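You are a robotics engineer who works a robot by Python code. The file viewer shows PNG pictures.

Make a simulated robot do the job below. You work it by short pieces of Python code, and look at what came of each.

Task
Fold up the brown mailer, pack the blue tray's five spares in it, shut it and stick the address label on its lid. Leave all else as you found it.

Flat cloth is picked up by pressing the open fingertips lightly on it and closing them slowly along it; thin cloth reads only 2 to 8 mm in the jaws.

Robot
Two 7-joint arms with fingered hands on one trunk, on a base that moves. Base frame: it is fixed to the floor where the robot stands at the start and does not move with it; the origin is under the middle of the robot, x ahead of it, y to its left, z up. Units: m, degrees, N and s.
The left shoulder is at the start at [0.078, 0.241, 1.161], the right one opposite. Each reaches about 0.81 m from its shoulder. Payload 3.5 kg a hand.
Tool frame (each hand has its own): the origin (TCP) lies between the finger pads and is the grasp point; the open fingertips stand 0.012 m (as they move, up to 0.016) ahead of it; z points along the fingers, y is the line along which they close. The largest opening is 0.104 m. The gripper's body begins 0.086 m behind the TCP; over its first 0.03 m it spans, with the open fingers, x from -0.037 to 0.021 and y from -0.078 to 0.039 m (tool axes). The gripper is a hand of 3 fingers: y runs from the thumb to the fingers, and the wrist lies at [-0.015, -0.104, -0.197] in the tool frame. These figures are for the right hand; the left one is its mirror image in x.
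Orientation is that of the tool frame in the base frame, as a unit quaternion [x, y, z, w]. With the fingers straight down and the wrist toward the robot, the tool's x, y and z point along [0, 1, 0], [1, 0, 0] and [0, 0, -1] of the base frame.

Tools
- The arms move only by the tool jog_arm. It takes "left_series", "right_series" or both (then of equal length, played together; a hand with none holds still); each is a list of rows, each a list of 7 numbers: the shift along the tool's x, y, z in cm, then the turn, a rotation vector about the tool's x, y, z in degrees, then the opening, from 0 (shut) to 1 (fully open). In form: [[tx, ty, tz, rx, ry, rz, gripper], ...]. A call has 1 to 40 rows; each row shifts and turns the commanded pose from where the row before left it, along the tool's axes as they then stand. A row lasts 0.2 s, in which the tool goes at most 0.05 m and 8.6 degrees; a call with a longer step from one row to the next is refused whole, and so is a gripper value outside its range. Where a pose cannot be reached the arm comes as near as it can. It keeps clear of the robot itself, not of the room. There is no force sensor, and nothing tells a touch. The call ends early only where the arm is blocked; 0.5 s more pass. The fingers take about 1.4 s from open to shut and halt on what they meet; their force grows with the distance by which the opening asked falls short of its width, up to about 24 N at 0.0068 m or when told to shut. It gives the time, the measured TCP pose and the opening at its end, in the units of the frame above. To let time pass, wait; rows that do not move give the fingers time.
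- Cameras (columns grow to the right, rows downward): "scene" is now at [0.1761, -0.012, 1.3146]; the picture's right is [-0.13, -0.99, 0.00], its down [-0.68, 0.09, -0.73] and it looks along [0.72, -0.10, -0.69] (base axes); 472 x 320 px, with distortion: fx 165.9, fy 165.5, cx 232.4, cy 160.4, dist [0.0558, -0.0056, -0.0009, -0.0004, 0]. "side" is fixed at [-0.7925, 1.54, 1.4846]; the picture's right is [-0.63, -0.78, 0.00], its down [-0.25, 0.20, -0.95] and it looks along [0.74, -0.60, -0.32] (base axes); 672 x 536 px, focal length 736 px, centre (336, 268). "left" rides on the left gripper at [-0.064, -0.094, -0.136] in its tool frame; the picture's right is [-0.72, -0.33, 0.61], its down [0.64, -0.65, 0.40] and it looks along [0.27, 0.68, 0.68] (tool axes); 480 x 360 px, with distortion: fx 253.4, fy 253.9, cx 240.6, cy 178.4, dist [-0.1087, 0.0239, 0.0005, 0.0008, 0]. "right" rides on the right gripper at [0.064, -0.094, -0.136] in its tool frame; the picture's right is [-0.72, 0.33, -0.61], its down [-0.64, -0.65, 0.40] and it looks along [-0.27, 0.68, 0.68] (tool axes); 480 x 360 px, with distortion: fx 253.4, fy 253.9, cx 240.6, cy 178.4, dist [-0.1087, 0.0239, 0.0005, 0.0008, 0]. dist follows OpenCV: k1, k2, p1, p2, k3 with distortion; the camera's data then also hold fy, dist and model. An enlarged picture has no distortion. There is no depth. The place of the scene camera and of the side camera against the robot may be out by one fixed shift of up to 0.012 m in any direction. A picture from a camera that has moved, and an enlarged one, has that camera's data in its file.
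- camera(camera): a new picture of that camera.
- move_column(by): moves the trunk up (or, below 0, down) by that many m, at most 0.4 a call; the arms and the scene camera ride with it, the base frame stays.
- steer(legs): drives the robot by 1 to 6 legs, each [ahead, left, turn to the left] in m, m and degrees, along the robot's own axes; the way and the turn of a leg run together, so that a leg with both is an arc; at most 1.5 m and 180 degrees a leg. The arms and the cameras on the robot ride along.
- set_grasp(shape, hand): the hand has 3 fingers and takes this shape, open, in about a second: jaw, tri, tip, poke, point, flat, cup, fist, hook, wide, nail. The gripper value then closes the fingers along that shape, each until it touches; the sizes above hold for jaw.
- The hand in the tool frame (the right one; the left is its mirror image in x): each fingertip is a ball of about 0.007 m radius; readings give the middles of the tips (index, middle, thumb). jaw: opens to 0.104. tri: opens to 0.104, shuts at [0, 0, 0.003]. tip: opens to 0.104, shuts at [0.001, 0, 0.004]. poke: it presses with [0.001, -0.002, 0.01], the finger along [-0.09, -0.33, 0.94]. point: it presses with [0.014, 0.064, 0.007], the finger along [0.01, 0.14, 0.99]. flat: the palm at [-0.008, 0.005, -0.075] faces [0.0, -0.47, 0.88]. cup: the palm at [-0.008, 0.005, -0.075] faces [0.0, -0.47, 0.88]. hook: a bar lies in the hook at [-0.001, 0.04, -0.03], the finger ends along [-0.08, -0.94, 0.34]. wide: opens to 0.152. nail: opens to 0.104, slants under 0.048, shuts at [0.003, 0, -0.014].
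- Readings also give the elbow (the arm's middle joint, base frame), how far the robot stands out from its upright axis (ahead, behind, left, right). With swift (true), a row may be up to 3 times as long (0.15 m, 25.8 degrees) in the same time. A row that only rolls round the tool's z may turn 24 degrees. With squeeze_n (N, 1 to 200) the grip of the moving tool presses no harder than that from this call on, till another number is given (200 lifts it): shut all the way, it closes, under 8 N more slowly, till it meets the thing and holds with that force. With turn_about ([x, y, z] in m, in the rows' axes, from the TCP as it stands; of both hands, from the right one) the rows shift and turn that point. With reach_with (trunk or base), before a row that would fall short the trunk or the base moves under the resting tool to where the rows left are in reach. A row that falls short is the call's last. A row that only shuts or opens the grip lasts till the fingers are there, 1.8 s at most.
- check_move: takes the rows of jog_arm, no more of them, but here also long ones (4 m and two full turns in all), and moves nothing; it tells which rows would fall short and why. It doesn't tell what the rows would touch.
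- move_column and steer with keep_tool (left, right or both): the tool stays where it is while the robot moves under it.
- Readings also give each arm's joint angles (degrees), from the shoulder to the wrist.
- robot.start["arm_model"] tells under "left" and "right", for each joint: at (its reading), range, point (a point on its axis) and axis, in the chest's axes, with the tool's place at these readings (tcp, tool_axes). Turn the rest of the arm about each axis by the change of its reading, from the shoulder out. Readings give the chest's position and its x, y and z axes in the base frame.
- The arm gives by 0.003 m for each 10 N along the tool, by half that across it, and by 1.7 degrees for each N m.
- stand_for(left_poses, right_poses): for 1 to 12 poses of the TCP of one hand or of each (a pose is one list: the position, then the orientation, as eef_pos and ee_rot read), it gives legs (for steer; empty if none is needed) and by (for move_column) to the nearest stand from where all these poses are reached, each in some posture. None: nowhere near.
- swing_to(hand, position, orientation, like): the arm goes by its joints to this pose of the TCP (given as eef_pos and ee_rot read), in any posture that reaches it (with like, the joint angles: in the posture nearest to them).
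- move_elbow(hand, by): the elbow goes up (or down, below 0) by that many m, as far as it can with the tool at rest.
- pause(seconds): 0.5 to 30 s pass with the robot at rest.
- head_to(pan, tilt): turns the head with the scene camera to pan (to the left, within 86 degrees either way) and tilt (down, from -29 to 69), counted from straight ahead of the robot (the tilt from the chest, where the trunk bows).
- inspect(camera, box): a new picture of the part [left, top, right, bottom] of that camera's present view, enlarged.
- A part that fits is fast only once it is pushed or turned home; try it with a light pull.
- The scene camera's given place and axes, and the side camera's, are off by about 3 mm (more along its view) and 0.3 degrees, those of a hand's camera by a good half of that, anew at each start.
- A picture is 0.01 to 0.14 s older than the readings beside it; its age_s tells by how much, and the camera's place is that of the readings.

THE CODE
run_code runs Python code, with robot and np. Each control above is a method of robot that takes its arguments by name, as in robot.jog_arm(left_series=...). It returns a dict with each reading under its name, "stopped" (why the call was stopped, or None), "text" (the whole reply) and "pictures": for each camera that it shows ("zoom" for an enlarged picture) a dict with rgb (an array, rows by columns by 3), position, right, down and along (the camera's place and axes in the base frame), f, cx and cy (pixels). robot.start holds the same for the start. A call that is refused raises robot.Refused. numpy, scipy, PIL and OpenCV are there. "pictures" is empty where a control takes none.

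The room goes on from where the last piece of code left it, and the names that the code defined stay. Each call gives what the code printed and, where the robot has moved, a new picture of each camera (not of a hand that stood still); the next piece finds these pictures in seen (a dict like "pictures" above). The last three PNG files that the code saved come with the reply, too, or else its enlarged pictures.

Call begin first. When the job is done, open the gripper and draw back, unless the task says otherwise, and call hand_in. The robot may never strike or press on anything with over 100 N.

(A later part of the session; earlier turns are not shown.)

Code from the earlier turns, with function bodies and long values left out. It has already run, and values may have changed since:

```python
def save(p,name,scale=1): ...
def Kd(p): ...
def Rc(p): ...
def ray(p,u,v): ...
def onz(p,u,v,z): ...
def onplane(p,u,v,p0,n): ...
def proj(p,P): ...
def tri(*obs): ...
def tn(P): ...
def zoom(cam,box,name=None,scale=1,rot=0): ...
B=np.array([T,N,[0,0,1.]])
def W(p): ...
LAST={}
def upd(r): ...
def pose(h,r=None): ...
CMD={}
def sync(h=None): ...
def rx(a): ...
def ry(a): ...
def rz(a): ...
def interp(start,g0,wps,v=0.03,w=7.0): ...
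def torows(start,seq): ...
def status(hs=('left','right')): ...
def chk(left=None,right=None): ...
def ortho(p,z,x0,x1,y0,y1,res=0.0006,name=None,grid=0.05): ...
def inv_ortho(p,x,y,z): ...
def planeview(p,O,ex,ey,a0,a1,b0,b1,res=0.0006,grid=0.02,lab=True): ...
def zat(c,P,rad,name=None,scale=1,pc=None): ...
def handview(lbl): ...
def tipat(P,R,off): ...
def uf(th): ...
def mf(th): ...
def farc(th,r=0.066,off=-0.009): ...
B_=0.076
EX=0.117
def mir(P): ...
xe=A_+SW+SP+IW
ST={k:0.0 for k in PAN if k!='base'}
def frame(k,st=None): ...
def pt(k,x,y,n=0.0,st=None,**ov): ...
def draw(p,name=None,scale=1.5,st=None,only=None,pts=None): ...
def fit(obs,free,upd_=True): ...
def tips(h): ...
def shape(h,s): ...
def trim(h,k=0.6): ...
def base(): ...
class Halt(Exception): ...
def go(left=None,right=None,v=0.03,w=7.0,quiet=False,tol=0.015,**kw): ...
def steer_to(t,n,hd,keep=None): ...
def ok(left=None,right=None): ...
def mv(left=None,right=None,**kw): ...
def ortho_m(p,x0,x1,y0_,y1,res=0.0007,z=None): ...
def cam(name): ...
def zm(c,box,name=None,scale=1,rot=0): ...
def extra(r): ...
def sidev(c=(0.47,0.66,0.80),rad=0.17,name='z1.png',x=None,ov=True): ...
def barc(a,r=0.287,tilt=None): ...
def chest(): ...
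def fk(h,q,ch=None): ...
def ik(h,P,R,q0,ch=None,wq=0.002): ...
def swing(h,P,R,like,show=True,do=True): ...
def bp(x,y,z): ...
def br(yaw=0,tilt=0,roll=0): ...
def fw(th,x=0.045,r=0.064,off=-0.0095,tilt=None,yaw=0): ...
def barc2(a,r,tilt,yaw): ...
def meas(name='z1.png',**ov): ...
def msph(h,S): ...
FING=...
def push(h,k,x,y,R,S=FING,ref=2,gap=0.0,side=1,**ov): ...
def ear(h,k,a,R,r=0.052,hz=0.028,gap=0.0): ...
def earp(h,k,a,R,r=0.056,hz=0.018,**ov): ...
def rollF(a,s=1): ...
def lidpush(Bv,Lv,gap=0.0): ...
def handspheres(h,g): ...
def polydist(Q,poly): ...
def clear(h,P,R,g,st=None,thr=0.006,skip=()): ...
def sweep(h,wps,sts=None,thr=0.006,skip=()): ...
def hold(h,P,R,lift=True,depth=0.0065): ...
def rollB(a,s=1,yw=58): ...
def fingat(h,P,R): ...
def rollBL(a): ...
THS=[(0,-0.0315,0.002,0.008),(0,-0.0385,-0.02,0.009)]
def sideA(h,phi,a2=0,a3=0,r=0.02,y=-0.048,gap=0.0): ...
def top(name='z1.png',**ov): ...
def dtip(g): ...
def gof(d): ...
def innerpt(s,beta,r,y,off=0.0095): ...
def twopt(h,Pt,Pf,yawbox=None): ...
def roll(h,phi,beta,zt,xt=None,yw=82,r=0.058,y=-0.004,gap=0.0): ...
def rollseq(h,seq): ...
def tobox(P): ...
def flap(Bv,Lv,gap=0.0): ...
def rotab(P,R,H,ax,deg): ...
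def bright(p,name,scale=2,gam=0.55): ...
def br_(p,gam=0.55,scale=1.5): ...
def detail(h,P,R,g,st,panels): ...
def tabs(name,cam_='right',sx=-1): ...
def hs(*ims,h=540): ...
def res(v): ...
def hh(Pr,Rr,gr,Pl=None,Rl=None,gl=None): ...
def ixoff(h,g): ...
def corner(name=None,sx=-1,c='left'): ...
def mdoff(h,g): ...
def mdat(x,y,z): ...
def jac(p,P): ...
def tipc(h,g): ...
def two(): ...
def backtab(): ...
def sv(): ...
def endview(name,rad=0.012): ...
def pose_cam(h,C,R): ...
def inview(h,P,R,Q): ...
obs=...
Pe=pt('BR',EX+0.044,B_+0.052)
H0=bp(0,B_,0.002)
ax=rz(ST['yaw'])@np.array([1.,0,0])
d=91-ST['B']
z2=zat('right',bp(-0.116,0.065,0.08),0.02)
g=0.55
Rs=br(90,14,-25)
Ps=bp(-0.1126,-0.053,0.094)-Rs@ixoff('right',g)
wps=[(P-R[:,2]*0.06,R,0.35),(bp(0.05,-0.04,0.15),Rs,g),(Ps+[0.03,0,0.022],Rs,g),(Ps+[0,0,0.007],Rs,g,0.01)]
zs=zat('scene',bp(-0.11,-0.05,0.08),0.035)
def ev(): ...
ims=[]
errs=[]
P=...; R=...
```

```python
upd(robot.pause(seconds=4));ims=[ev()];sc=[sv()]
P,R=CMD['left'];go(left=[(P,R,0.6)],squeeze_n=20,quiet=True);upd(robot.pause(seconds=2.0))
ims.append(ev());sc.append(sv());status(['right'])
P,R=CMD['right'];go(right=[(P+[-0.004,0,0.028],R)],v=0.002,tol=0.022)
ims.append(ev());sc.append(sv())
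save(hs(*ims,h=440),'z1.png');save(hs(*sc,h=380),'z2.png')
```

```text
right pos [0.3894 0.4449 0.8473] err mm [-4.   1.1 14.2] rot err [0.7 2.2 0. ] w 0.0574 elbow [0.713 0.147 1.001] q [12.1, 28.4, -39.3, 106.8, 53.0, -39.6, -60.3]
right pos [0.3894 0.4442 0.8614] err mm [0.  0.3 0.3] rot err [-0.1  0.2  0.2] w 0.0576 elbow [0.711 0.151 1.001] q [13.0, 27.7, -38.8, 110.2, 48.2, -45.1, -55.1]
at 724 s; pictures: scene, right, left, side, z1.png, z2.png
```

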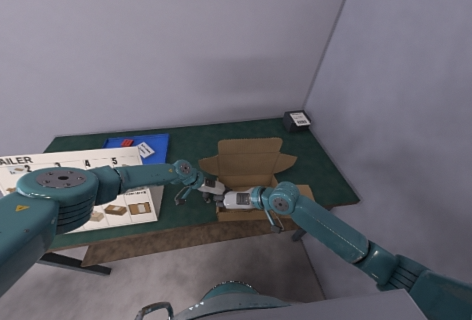

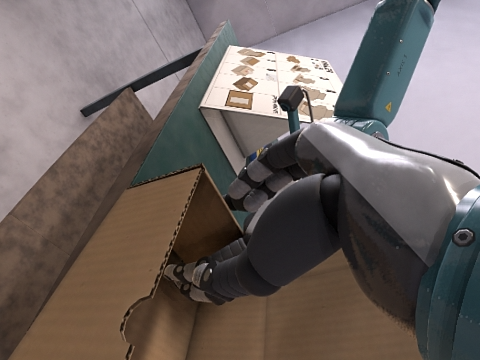

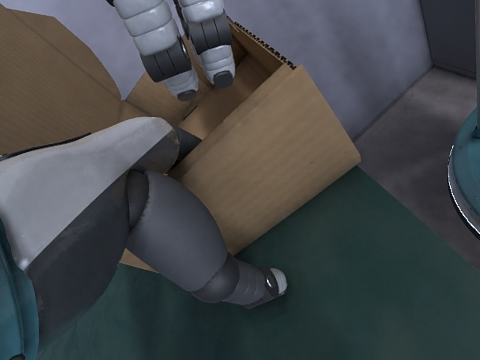

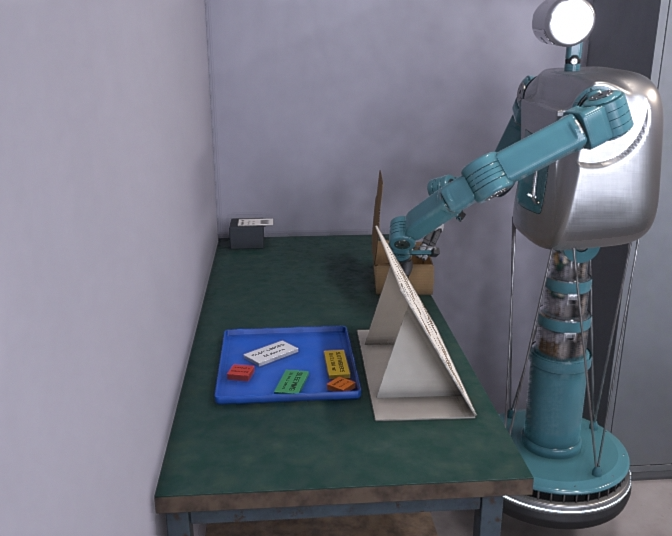

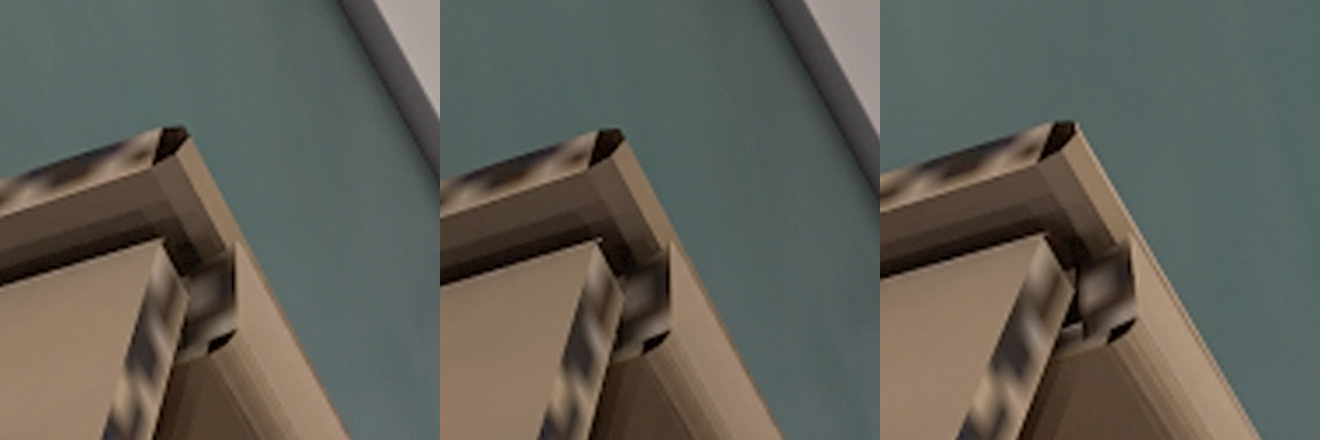

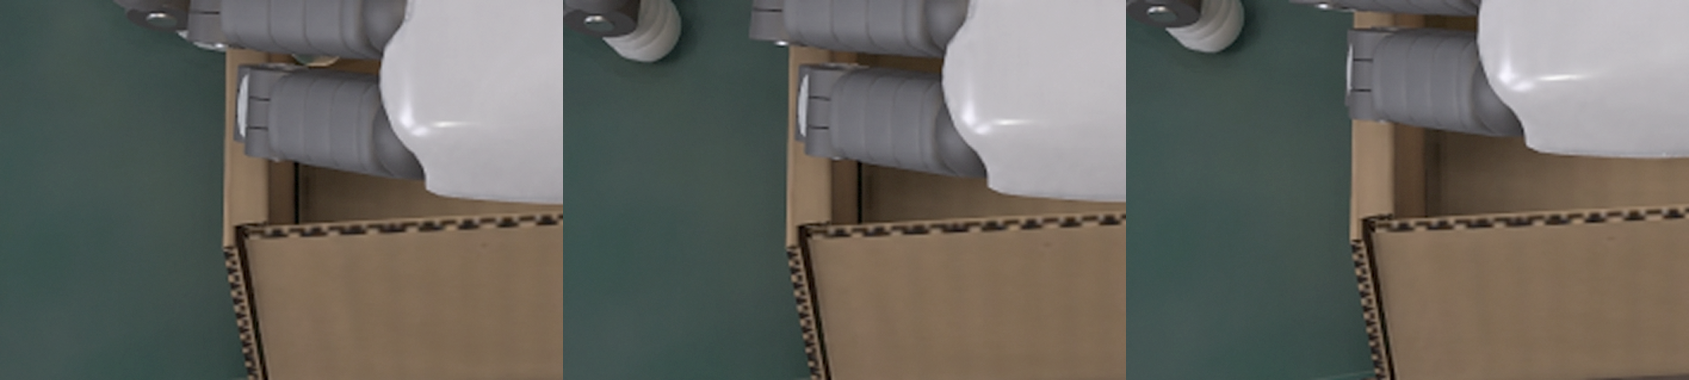

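```python
ST.update(L2=76,L3=103)
P,R=CMD['right']
wps=[(P+[0.03,-0.005,0.015],R),(bp(0.05,-0.03,0.16),R),(bp(0.09,0.01,0.125),br(85,-5,-15),0.4)]
sweep('right',wps,thr=0.008);mv(right=wps,quiet=True)
P,R=CMD['left'];go(left=[(P+[0.004,0,0.04],R)],v=0.008,quiet=True)
t1=tabs('z1.png')
zs=zat('scene',bp(0,0,0.04),0.13);draw(zs,'z2.png',2.2,only=['base','L1','L2','F','B','FR','BR'])
```

```text
sweep right {}
at 729 s; pictures: scene, right, left, side, z1.png, z2.png
```

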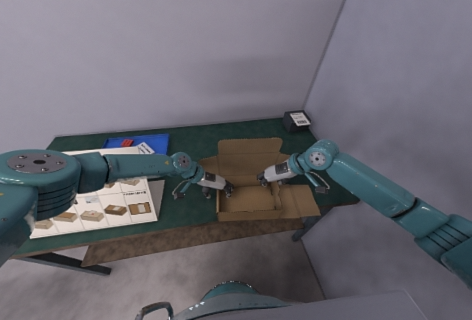

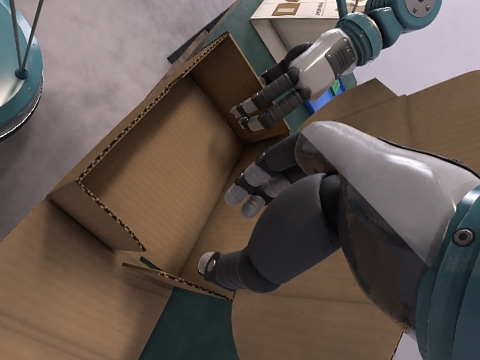

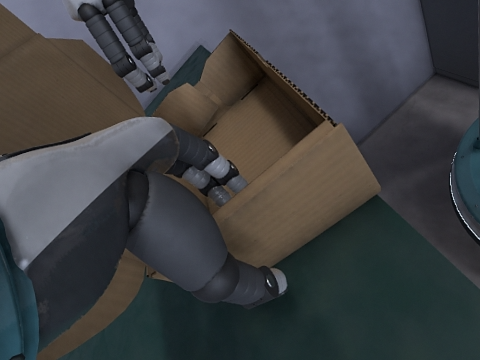

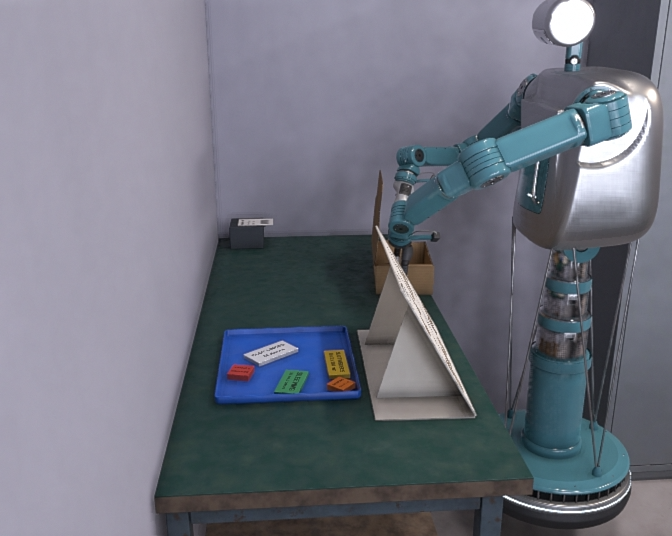

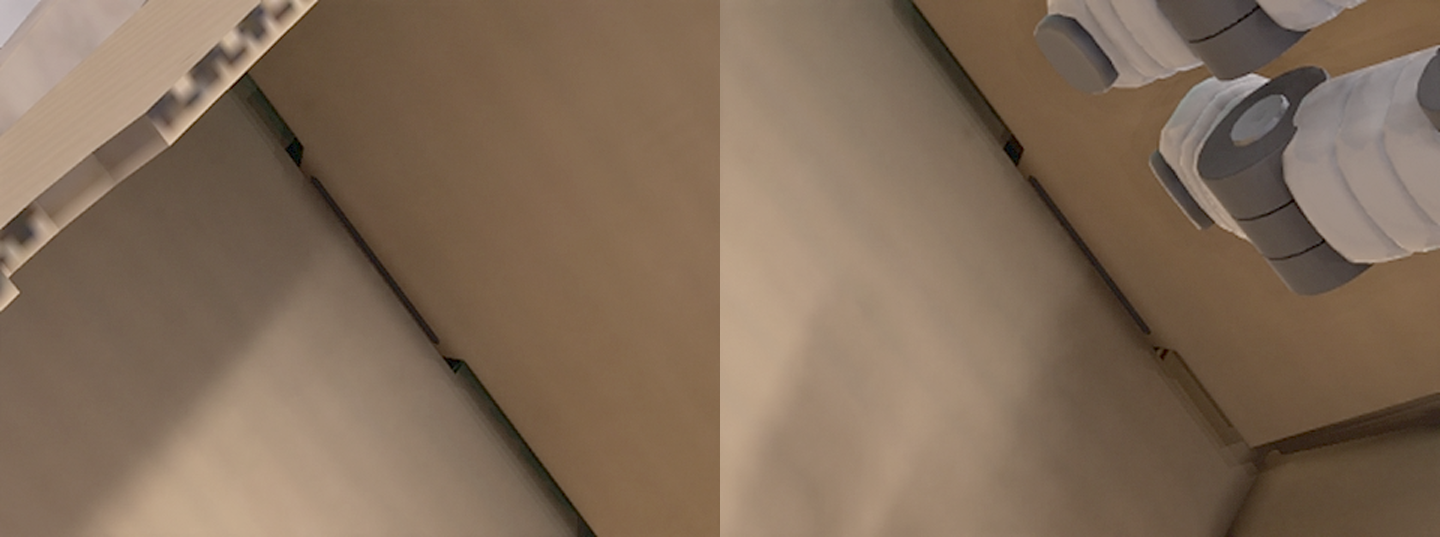

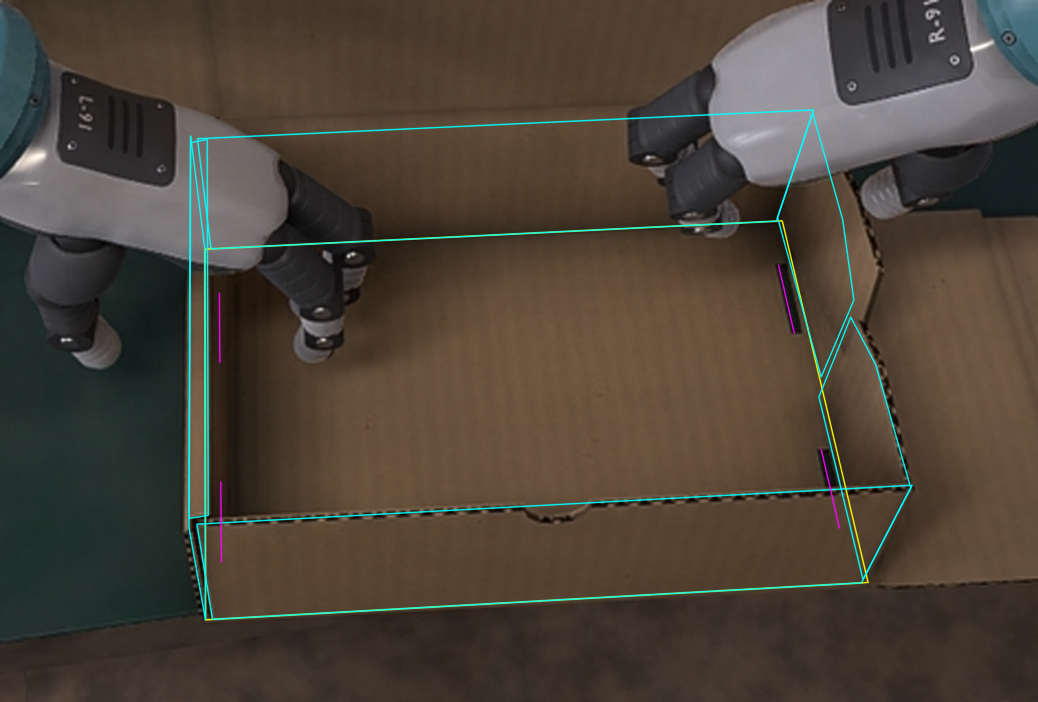

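```python
ST.update(B=86,x=ST['x']+0.0005)
fit([(zs,2.2,881,266,'BR',0.189,0.14),(zs,2.2,851,176,'BR',0.163,0.153)],['B','BR'],False)
ST.update(B=85.5,BR=81)
R=br(84,0,-17);Pe=pt('BR',EX+0.044,B_+0.052)
wps=[(Pe-R[:,2]*0.06,R,0.4),(Pe,R,0.4,0.012)]
sweep('right',wps,thr=0.008);mv(right=wps)
Pe2=pt('BR',EX+0.044,B_+0.052,BR=86)
go(right=[(Pe2,R,0.0)],squeeze_n=15);upd(robot.pause(seconds=0.5))
H0=bp(0,B_,0.002);ax=rz(ST['yaw'])@np.array([1.,0,0]);d=90.7-ST['B']
wps=[rotab(Pe2,R,H0,ax,a) for a in (d/2,d)]
wps[-1]=(wps[-1][0]-[0,0,0.002],wps[-1][1])
go(right=wps,v=0.002);ST.update(B=90.3,BR=86)
Rl=br(-90,3)
go(left=[(bp(-0.121,0.008,0.045),Rl,0.35)],v=0.005,w=3,quiet=True)
go(left=[(bp(-0.121,0.008,0.044),Rl,0.0)],squeeze_n=8,quiet=True);upd(robot.pause(seconds=1.2));print(LAST['left_width'])
t1=tabs('z1.png')
zs=zat('scene',bp(0,0,0.04),0.13);draw(zs,'z2.png',2.2,only=['base','L1','L2','F','B','FR','BR'])
```

```text
{'B': 82.4274, 'BR': 80.7946} res mm [-1.1 -2.3  1.4  2.4]
sweep right {}
right pos [0.5968 0.5108 0.8175] err mm [-0.2 -1.3  0.8] rot err [-0.   0.2  0.1] w 0.0419 elbow [0.78  0.188 1.057] q [23.5, 42.3, -33.1, 88.4, 73.4, -53.1, -73.0]
right pos [0.5924 0.5113 0.819 ] err mm [-0.7 -0.7  2.2] rot err [0.  0.  0.1] w 0.0297 elbow [0.778 0.188 1.056] q [23.7, 41.9, -33.4, 88.5, 72.8, -53.1, -72.3]
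right pos [0.5926 0.5072 0.8135] err mm [-0.1  0.   2.5] rot err [ 0.3  0.3 -0. ] w 0.0009 elbow [0.781 0.166 1.053] q [19.0, 43.0, -32.4, 92.0, 70.4, -46.7, -73.8]
0.0072
at 737 s; pictures: scene, right, left, side, z1.png, z2.png
```

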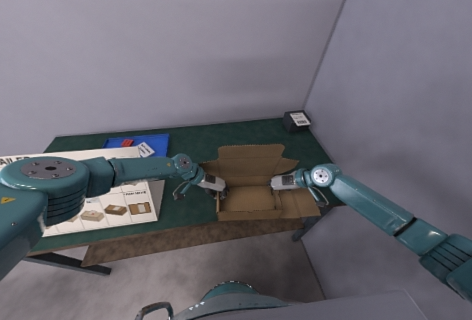

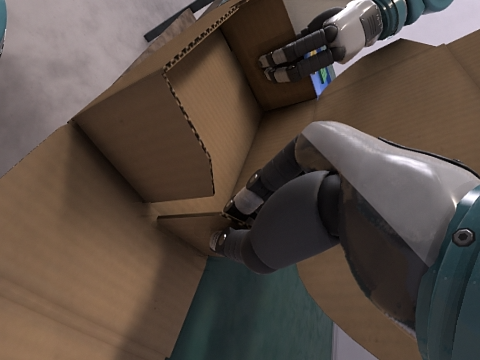

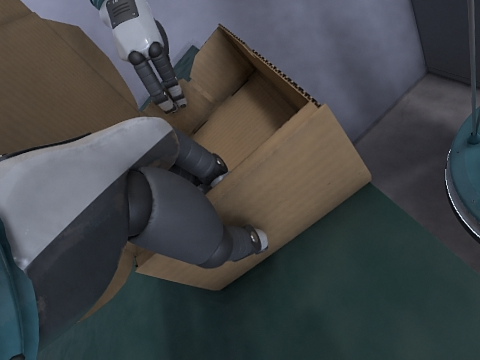

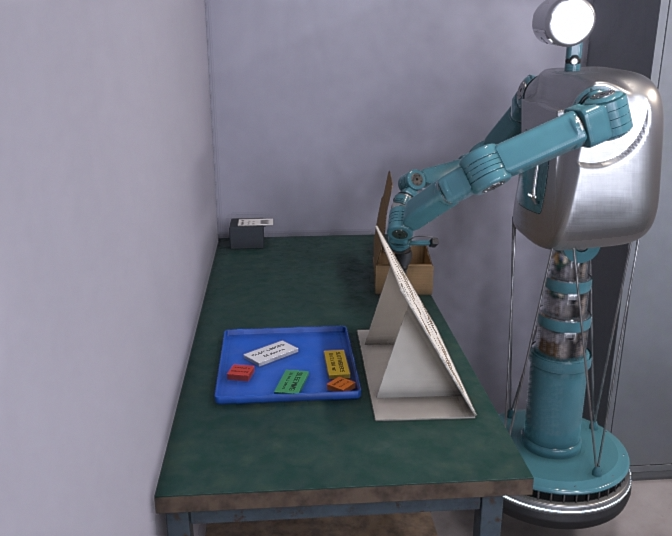

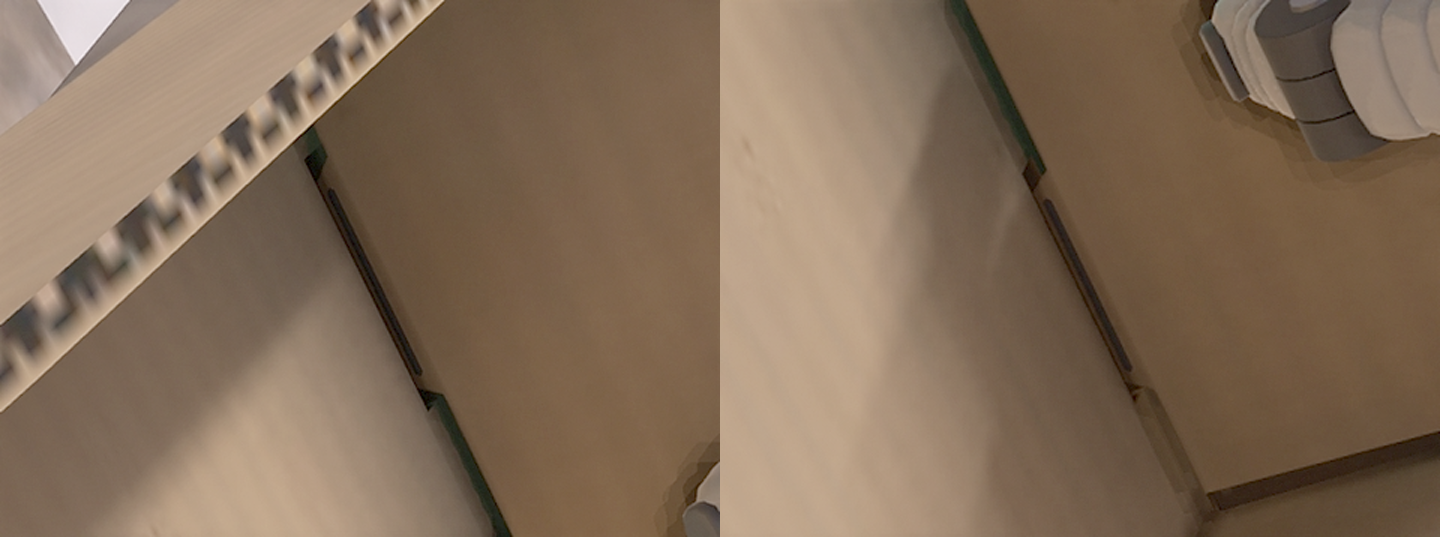

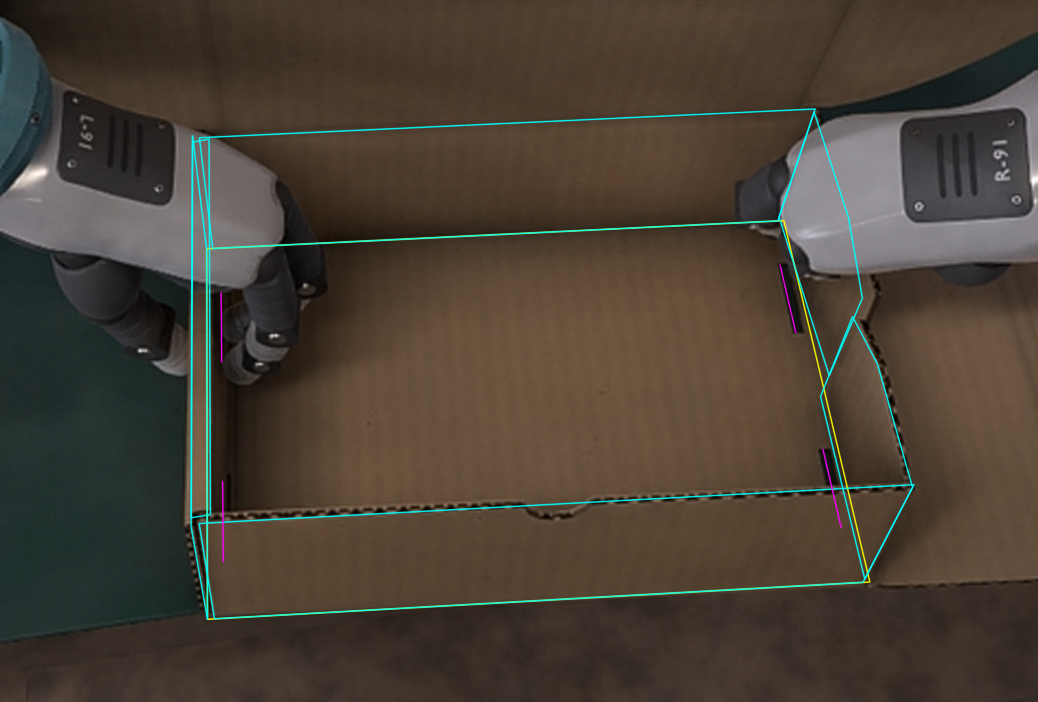

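```python
P,R=CMD['left'];go(left=[(P+[0,0,-0.003],R)],v=0.001,squeeze_n=10)
P,R=CMD['right'];go(right=[(P+[0,0,0.002],R),(None,None,0.35)],v=0.003,squeeze_n=200,quiet=True);upd(robot.pause(seconds=0.6))
P,R=CMD['right'];mv(right=[(P-R[:,2]*0.07+[0.02,-0.02,0],R,0.6)],quiet=True)
ST.update(BR=82,FR=88,L=11,yaw=-5.0)
zs=zat('scene',bp(0.2,0,0.0),0.1);draw(zs,'z1.png',2.2,only=['base','R1','R2','R3','FR','BR'])
print(THS,FING)
YA0=22
q=LAST['right_joint angles']
for ph,a in [(0,0),(10,0),(25,0),(45,0),(65,0),(90,0),(90,20),(90,40)]:
    P,R=sideA('right',ph,a,a,r=0.018,y=-0.058)
    q,e=ik('right',P,R,q);pts=fk('right',q)[2]
    print(ph,a,np.round(P,3),np.round(q),round(e,3),'elb',np.round(pts[3],2),'wr',np.round(pts[5],2),{k:(float(v[0]),v[1]) for k,v in clear('right',P,R,1.0,dict(ST,R1=ph,R2=a,R3=a),0.008).items()})
```

```text
left pos [0.3508 0.5038 0.8021] err mm [ 0.3 -0.3  1.6] rot err [ 0.1 -0.5 -0. ] w 0.0085 elbow [0.076 0.369 1.159] q [74.9, 10.3, -117.4, 57.1, -38.3, 33.6, 97.0]
[(0, -0.0315, 0.002, 0.008), (0, -0.0385, -0.02, 0.009)] [(0.006, 0.058, 0.003, 0.0075), (-0.011, 0.059, 0.004, 0.0075), (0.006, 0.053, -0.016, 0.009), (-0.011, 0.063, -0.013, 0.009), (-0.011, 0.062, -0.04, 0.0095)]
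0 0 [0.728 0.423 0.768] [ -2.  50. -46.  64.  46.  55.   5.] 0.005 elb [0.8  0.08 1.06] wr [0.81 0.22 0.81] {}
10 0 [0.726 0.423 0.793] [ -2.  58. -48.  73.  44.  50.   8.] 0.0 elb [0.83 0.09 1.09] wr [0.83 0.23 0.85] {}
25 0 [0.714 0.424 0.832] [  1.  69. -51.  84.  39.  42.  15.] 0.0 elb [0.86 0.1  1.14] wr [0.84 0.26 0.91] {}
45 0 [0.679 0.426 0.878] [ 13.  79. -57.  97.  21.  31.  33.] 0.002 elb [0.88 0.12 1.19] wr [0.83 0.3  0.99] {}
65 0 [0.632 0.426 0.908] [ 35.  80. -69. 105. -17.  26.  70.] 0.004 elb [0.88 0.14 1.21] wr [0.79 0.35 1.04] {}
90 0 [0.565 0.425 0.921] [ 57.  71. -82. 109. -58.  33. 109.] 0.003 elb [0.86 0.19 1.2 ] wr [0.72 0.4  1.08] {}
90 20 [0.521 0.428 0.913] [ 60.  65. -86. 110. -68.  29. 120.] 0.001 elb [0.85 0.22 1.18] wr [0.67 0.4  1.08] {}
90 40 [0.493 0.431 0.879] [ 58.  59. -89. 106. -72.  24. 123.] 0.0 elb [0.83 0.23 1.16] wr [0.64 0.41 1.04] {'R3': (-2.6, 'th0')}
at 741 s; pictures: scene, right, side, z1.png
```

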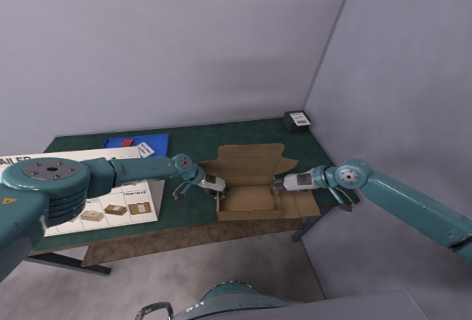

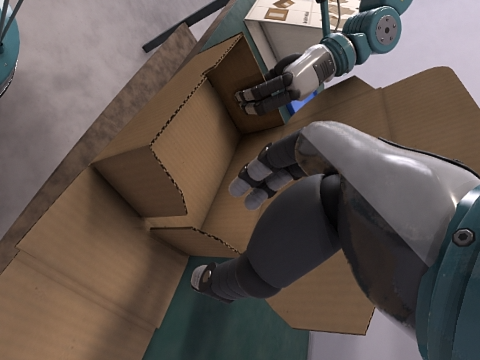

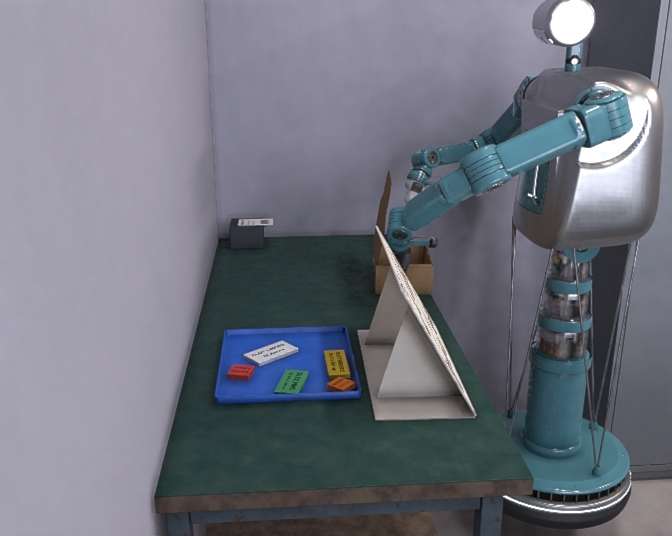

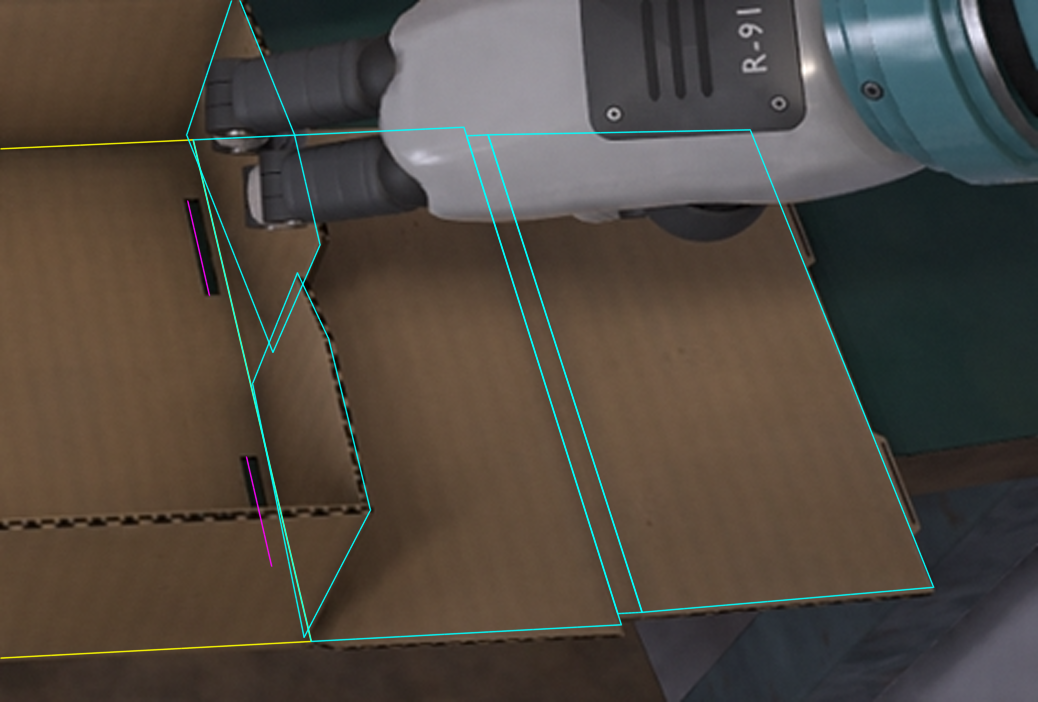

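```python
def elb(): return B@np.array(LAST['right_elbow'])
def tuck(lim=0.845):
    for _ in range(3):
        if elb()[0]<=lim: return
        r=upd(robot.move_elbow(hand='right',by=-0.04));print('elbow ->',np.round(elb(),3),r['stopped'])
YA0=20
P0,R0=sideA('right',0,r=0.018,y=-0.059,gap=0.008)
print(clear('right',P0,R0,0.5,thr=0.02))
back=rz(ST['yaw']+10)@np.array([0,-0.05,0])
wps=[(bp(0.2,-0.09,0.15),br(55,15,-5),0.5),(P0+back+[0,0,0.04],R0,0.5),(P0+back,R0,0.5)]
sweep('right',wps+[(P0,R0)],thr=0.012)
if ok(right=wps+[(P0,R0)]):
    for w_ in wps: go(right=[w_],quiet=True);print(np.round(elb(),3));tuck()
    go(right=[(P0,R0)],v=0.01)
z=zat('right',pt('R3',xe-0.018,-0.059),0.05);draw(z,'z1.png',1.6,only=['R3'],pts=tips('right'))
```

```text
{'R3': (np.float64(9.8), 'th1'), 'table': (np.float64(9.1), 'th0')}
sweep right {'R3': (9.8, 'th1', 33), 'table': (9.1, 'th0', 33)}
[0.867 0.036 1.173]
elbow -> [0.853 0.017 1.137] None
elbow -> [0.827 0.006 1.101] None
[ 0.643 -0.012  0.991]
[0.646 0.015 0.983]
right pos [0.729  0.4207 0.7595] err mm [ 0.6 -1.1 -0.1] rot err [0.1 0.3 0.1] w 0.0515 elbow [0.657 0.051 0.978] q [-7.7, 10.0, 31.5, 61.8, 125.9, -58.9, -126.3]
at 749 s; pictures: scene, right, side, z1.png
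```

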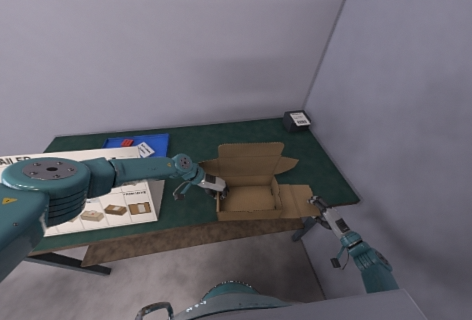

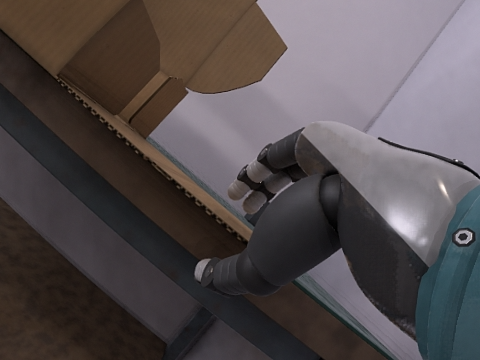

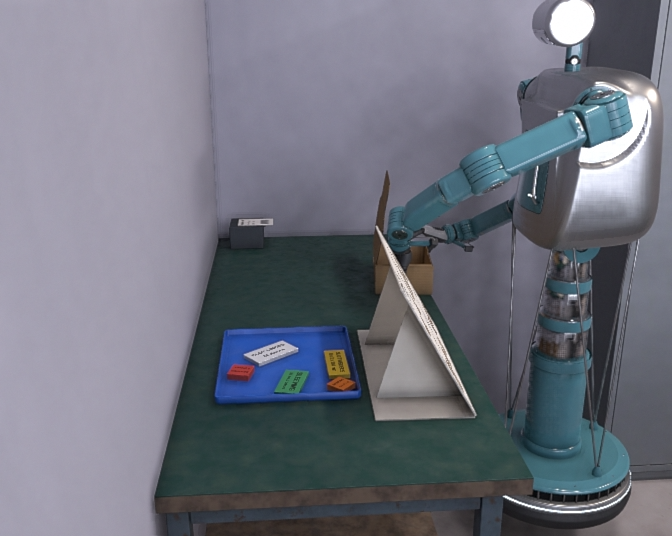

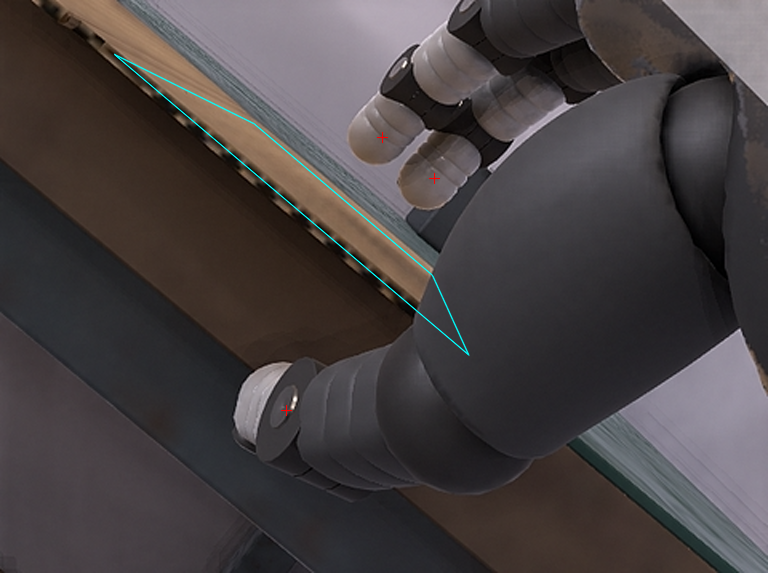

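```python
def sideR(phi,a2=0,a3=0,r=0.018,y=-0.055,gap=0.0,y1=72):
    u=min(1,phi/90);R=br(YA0+(y1-YA0)*u,50-35*u)
    return push('right','R3',xe-r,y,R,S=THS,ref=1,gap=gap,R1=phi,R2=a2,R3=a3)
path=[(0,0,-0.059),(8,0,-0.057),(16,0,-0.052),(26,0,-0.048),(36,0,-0.045),(46,1,-0.042),(57,2,-0.04),(68,2,-0.04),(79,3,-0.04),(89,3,-0.04),(90,12,-0.04),(90,22,-0.04),(90,32,-0.04)]
wps=[sideR(ph,a,a,y=y) for ph,a,y in path]
sweep('right',wps,[dict(R1=ph,R2=a,R3=a) for ph,a,y in path],thr=0.006)
print(ok(right=wps))
for w_ in wps[:6]:
    go(right=[w_],v=0.01,w=4,quiet=True)
    if elb()[0]>0.85: tuck()
status()
ST.update(R1=46)
zs=zat('scene',bp(0.08,0,0.05),0.17);draw(zs,'z1.png',2.2)
```

```text
{'R1': 0, 'R2': 0, 'R3': 0} {'R3': (3.0, 'th1')}
{'R1': 8, 'R2': 0, 'R3': 0} {'R3': (1.3, 'th1')}
{'R1': 16, 'R2': 0, 'R3': 0} {'R3': (-2.6, 'th1')}
{'R1': 26, 'R2': 0, 'R3': 0} {'R3': (-4.0, 'th1')}
{'R1': 36, 'R2': 0, 'R3': 0} {'R3': (-0.3, 'th1')}
{'R1': 46, 'R2': 1, 'R3': 1} {'R3': (0.2, 'th1')}
{'R1': 57, 'R2': 2, 'R3': 2} {'R3': (-0.2, 'th0')}
{'R1': 68, 'R2': 2, 'R3': 2} {'R3': (-0.2, 'th0')}
{'R1': 79, 'R2': 3, 'R3': 3} {'R3': (-0.2, 'th0')}
{'R1': 89, 'R2': 3, 'R3': 3} {'R3': (-0.2, 'th0')}
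{'R1': 90, 'R2': 12, 'R3': 12} {'R3': (-0.2, 'th0')}
{'R1': 90, 'R2': 22, 'R3': 22} {'R3': (-0.1, 'th0')}
{'R1': 90, 'R2': 32, 'R3': 32} {'R3': (-0.0, 'th0')}
True
left pos [0.3499 0.5039 0.8019] err mm [-0.6 -0.2  1.4] rot err [ 0.3 -0.4  0.1] w 0.0068 elbow [0.077 0.37  1.157] q [74.9, 10.5, -117.4, 57.2, -38.3, 33.6, 97.0]
right pos [0.6788 0.4413 0.8809] err mm [ 0.  -1.9 -0.8] rot err [-0.2 -0.   0. ] w 0.0528 elbow [0.78  0.033 1.04 ] q [-15.7, 38.1, 12.5, 98.6, 106.7, -46.9, -77.9]
at 755 s; pictures: scene, right, side, z1.png
```

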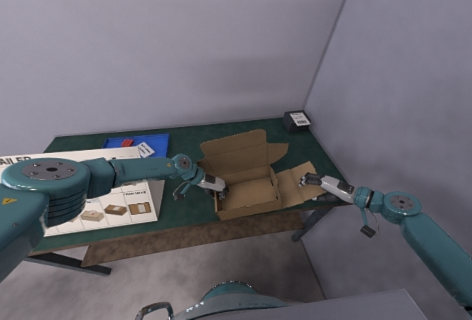

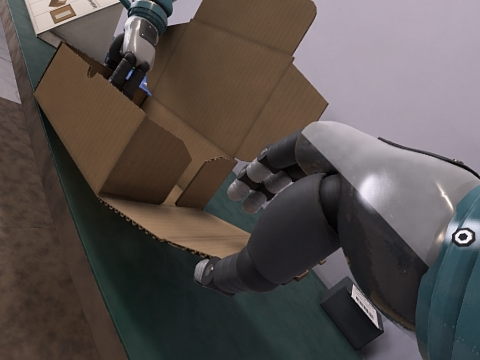

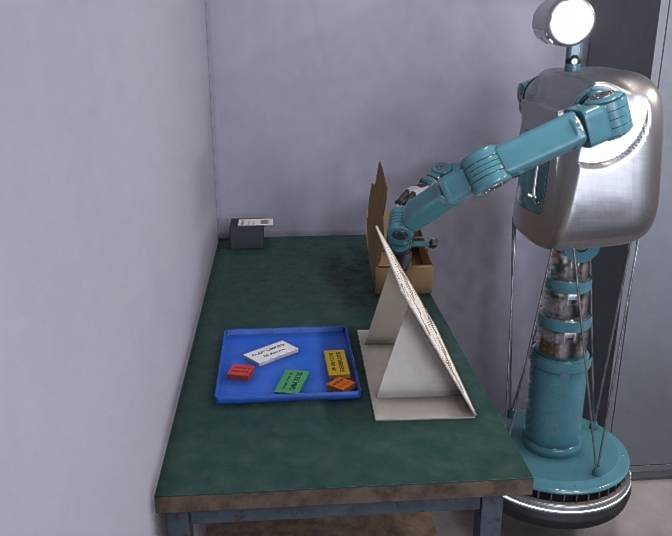

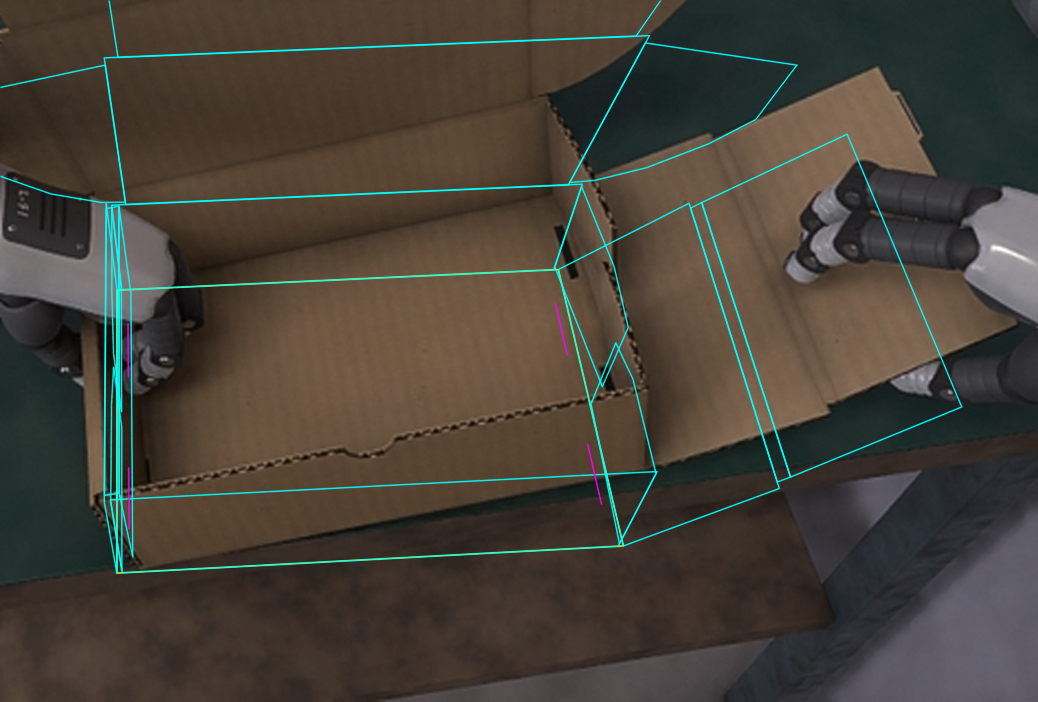

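```python
back=[(w_[0]+[0,0.006,0],w_[1]) for w_ in wps[1:5][::-1]]+[(wps[0][0]+[0,0.002,-0.002],wps[0][1])]
go(right=back,v=0.006,w=3)
ST.update(R1=0)
zs=zat('scene',bp(0.08,0,0.03),0.17);draw(zs,'z1.png',2.2)
```

```text
right pos [0.7272 0.4243 0.7657] err mm [-1.2  0.5  0.1] rot err [-0.1  0.1  0. ] w 0.052 elbow [0.656 0.047 0.978] q [-8.3, 9.4, 31.8, 64.5, 124.6, -57.6, -124.7]
at 760 s; pictures: scene, right, side, z1.png
```

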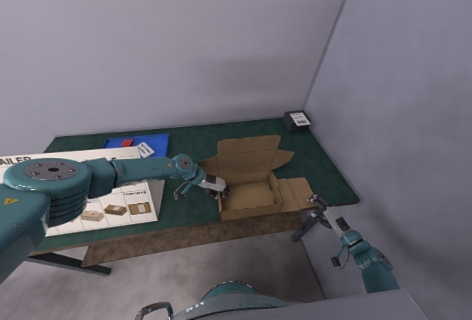

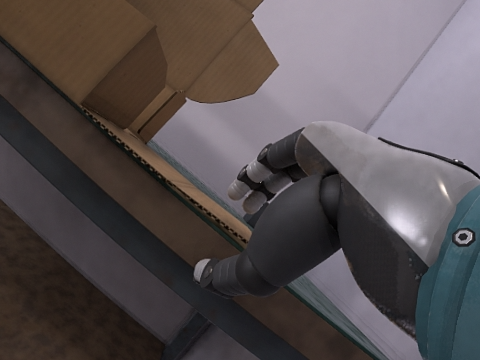

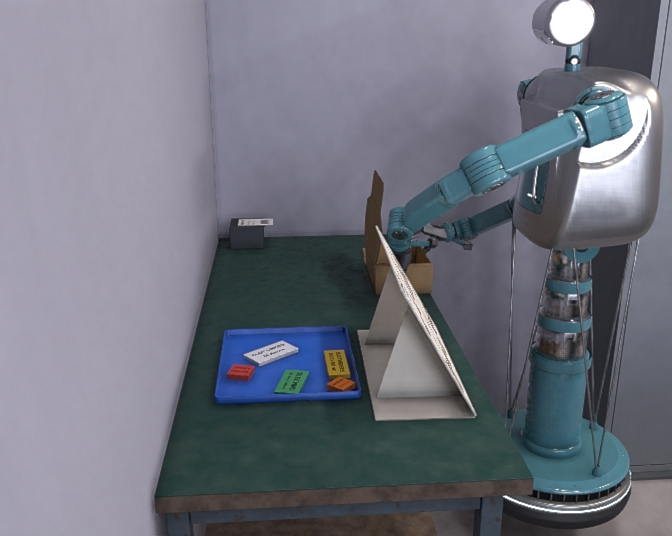

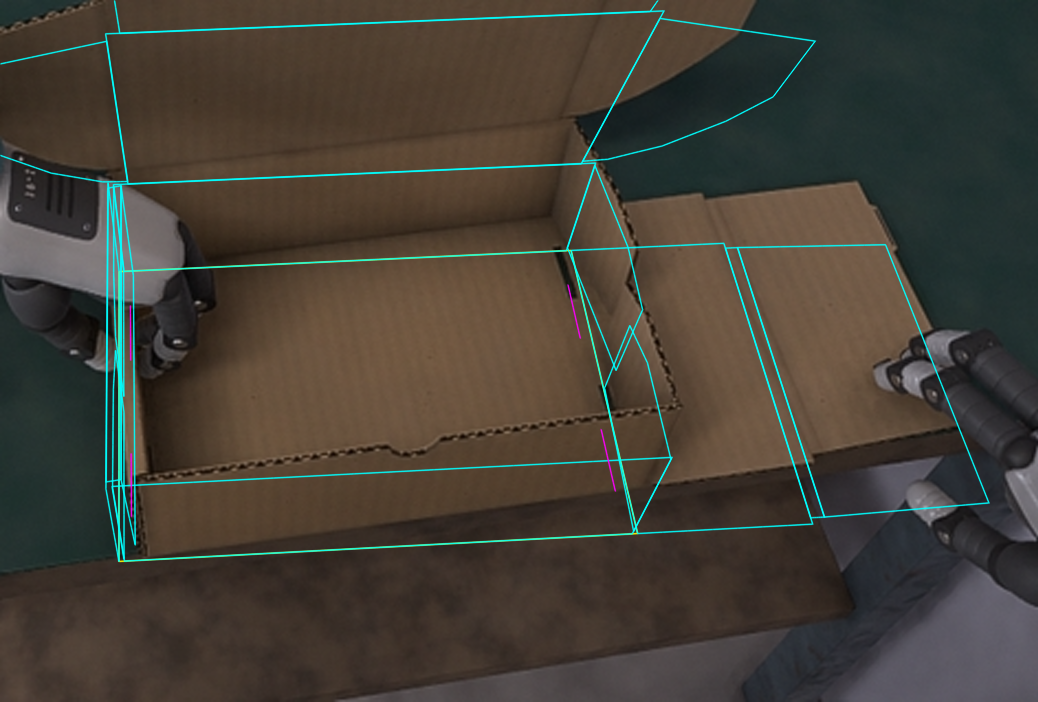

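```python
P,R=CMD['right'];go(right=[(P+[0.008,-0.06,-0.004],R)],v=0.015,quiet=True)
P,R=CMD['left'];go(left=[(P+[0,0,0.0025],R)],v=0.001,squeeze_n=20,quiet=True)
P,R=CMD['left'];mv(left=[(P+[-0.008,-0.006,0],rz(-10)@R)],v=0.002,w=1)
zs=zat('scene',bp(0.08,0,0.03),0.17);draw(zs,'z1.png',2.2)
```

```text
left pos [0.3419 0.4982 0.801 ] err mm [-0.6  0.1 -2. ] rot err [-0.1 -0.3  0.1] w 0.0073 elbow [0.082 0.366 1.15 ] q [73.5, 9.1, -115.0, 51.8, -38.5, 43.7, 87.5]
at 765 s; pictures: scene, right, left, side, z1.png
```

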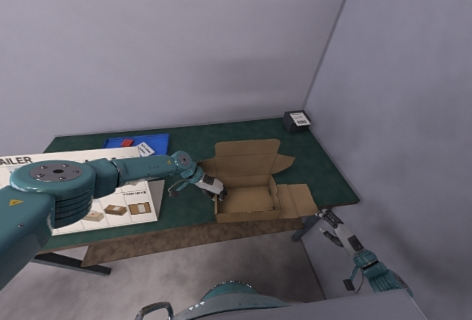

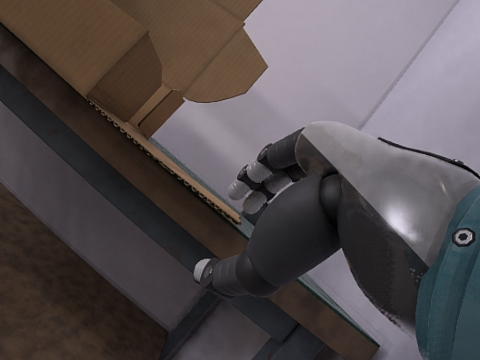

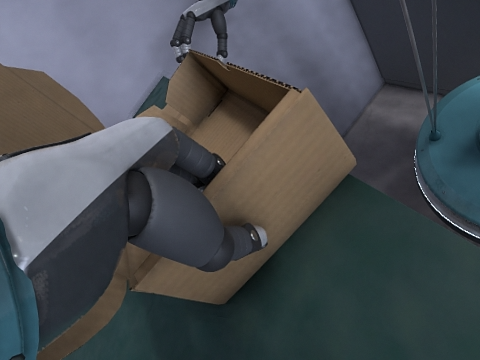

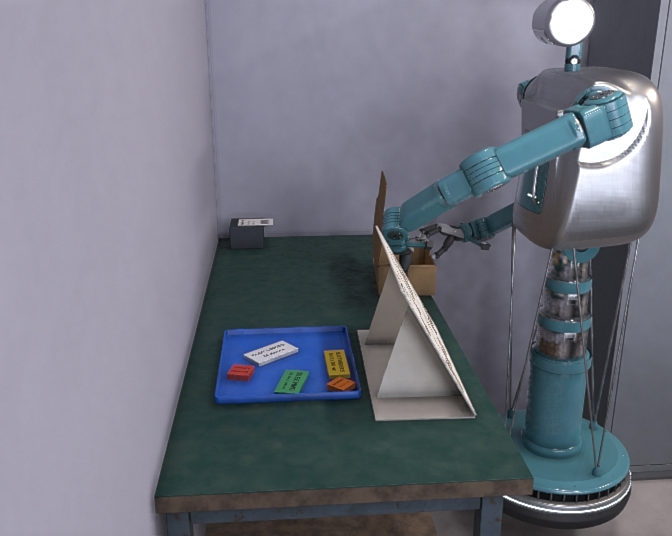

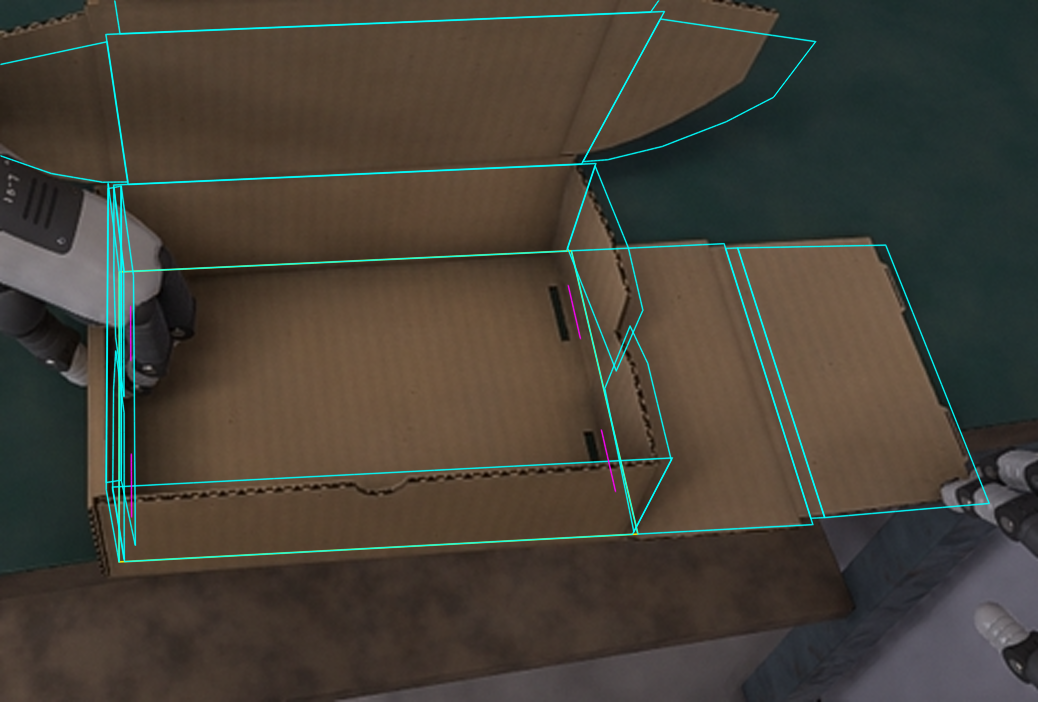

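```python
fit([(zs,2.2,553,287,'base',0.1137,0.0555),(zs,2.2,565,340,'base',0.1137,0.0245),(zs,2.2,588,432,'base',0.1137,-0.0245),(zs,2.2,869,239,'R3',0.287,0.0705),(zs,2.2,635,537,'base',0.1195,-0.076),(zs,2.2,106,574,'base',-0.1195,-0.076)],['x','y','yaw'])
P,R=CMD['left'];go(left=[(P+[0.002,0,0],R,0.4)],squeeze_n=200,quiet=True);upd(robot.pause(seconds=1.5))
ST.update(B=86,L=12,BR=84,FR=90)
for yw,rl,yy in [(-80,8,-0.015),(-70,8,-0.015),(-60,5,-0.01)]:
    R=br(yw,0,rl);P=bp(-0.01,yy,0.015);q,e=ik('left',P,R,LAST['left_joint angles'])
    print(yw,np.round(R[:,2],2),np.round(q),round(e,3),{k:(float(v[0]),v[1]) for k,v in clear('left',P,R,0.8,thr=0.03).items()})
```

```text
{'x': 0.4639, 'y': 0.483, 'yaw': -3.6484} res mm [ 0.3 -0.1  1.   0.2  0.8 -0.3 -0.3  0.6 -3.2 -0.7  1.3  0.8]
-80 [-0.02  0.14 -0.99] [  63.    1. -106.   63. -111.   25.  164.] 0.009 {'base': (0.2, 'ix0'), 'F': (25.1, 'th2'), 'table': (3.7, 'ix0')}
-70 [-0.04  0.13 -0.99] [  83.  -14. -147.   67.   12.  -10.   92.] 0.005 {'base': (0.2, 'ix0'), 'F': (20.3, 'th2'), 'table': (3.7, 'ix0')}
-60 [-0.04  0.08 -1.  ] [  81.  -14. -147.   57.  -59.    2.  172.] 2.179 {'base': (0.5, 'ix0'), 'F': (24.2, 'th2'), 'table': (4.0, 'ix0')}
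at 767 s; pictures: scene, left, side
```

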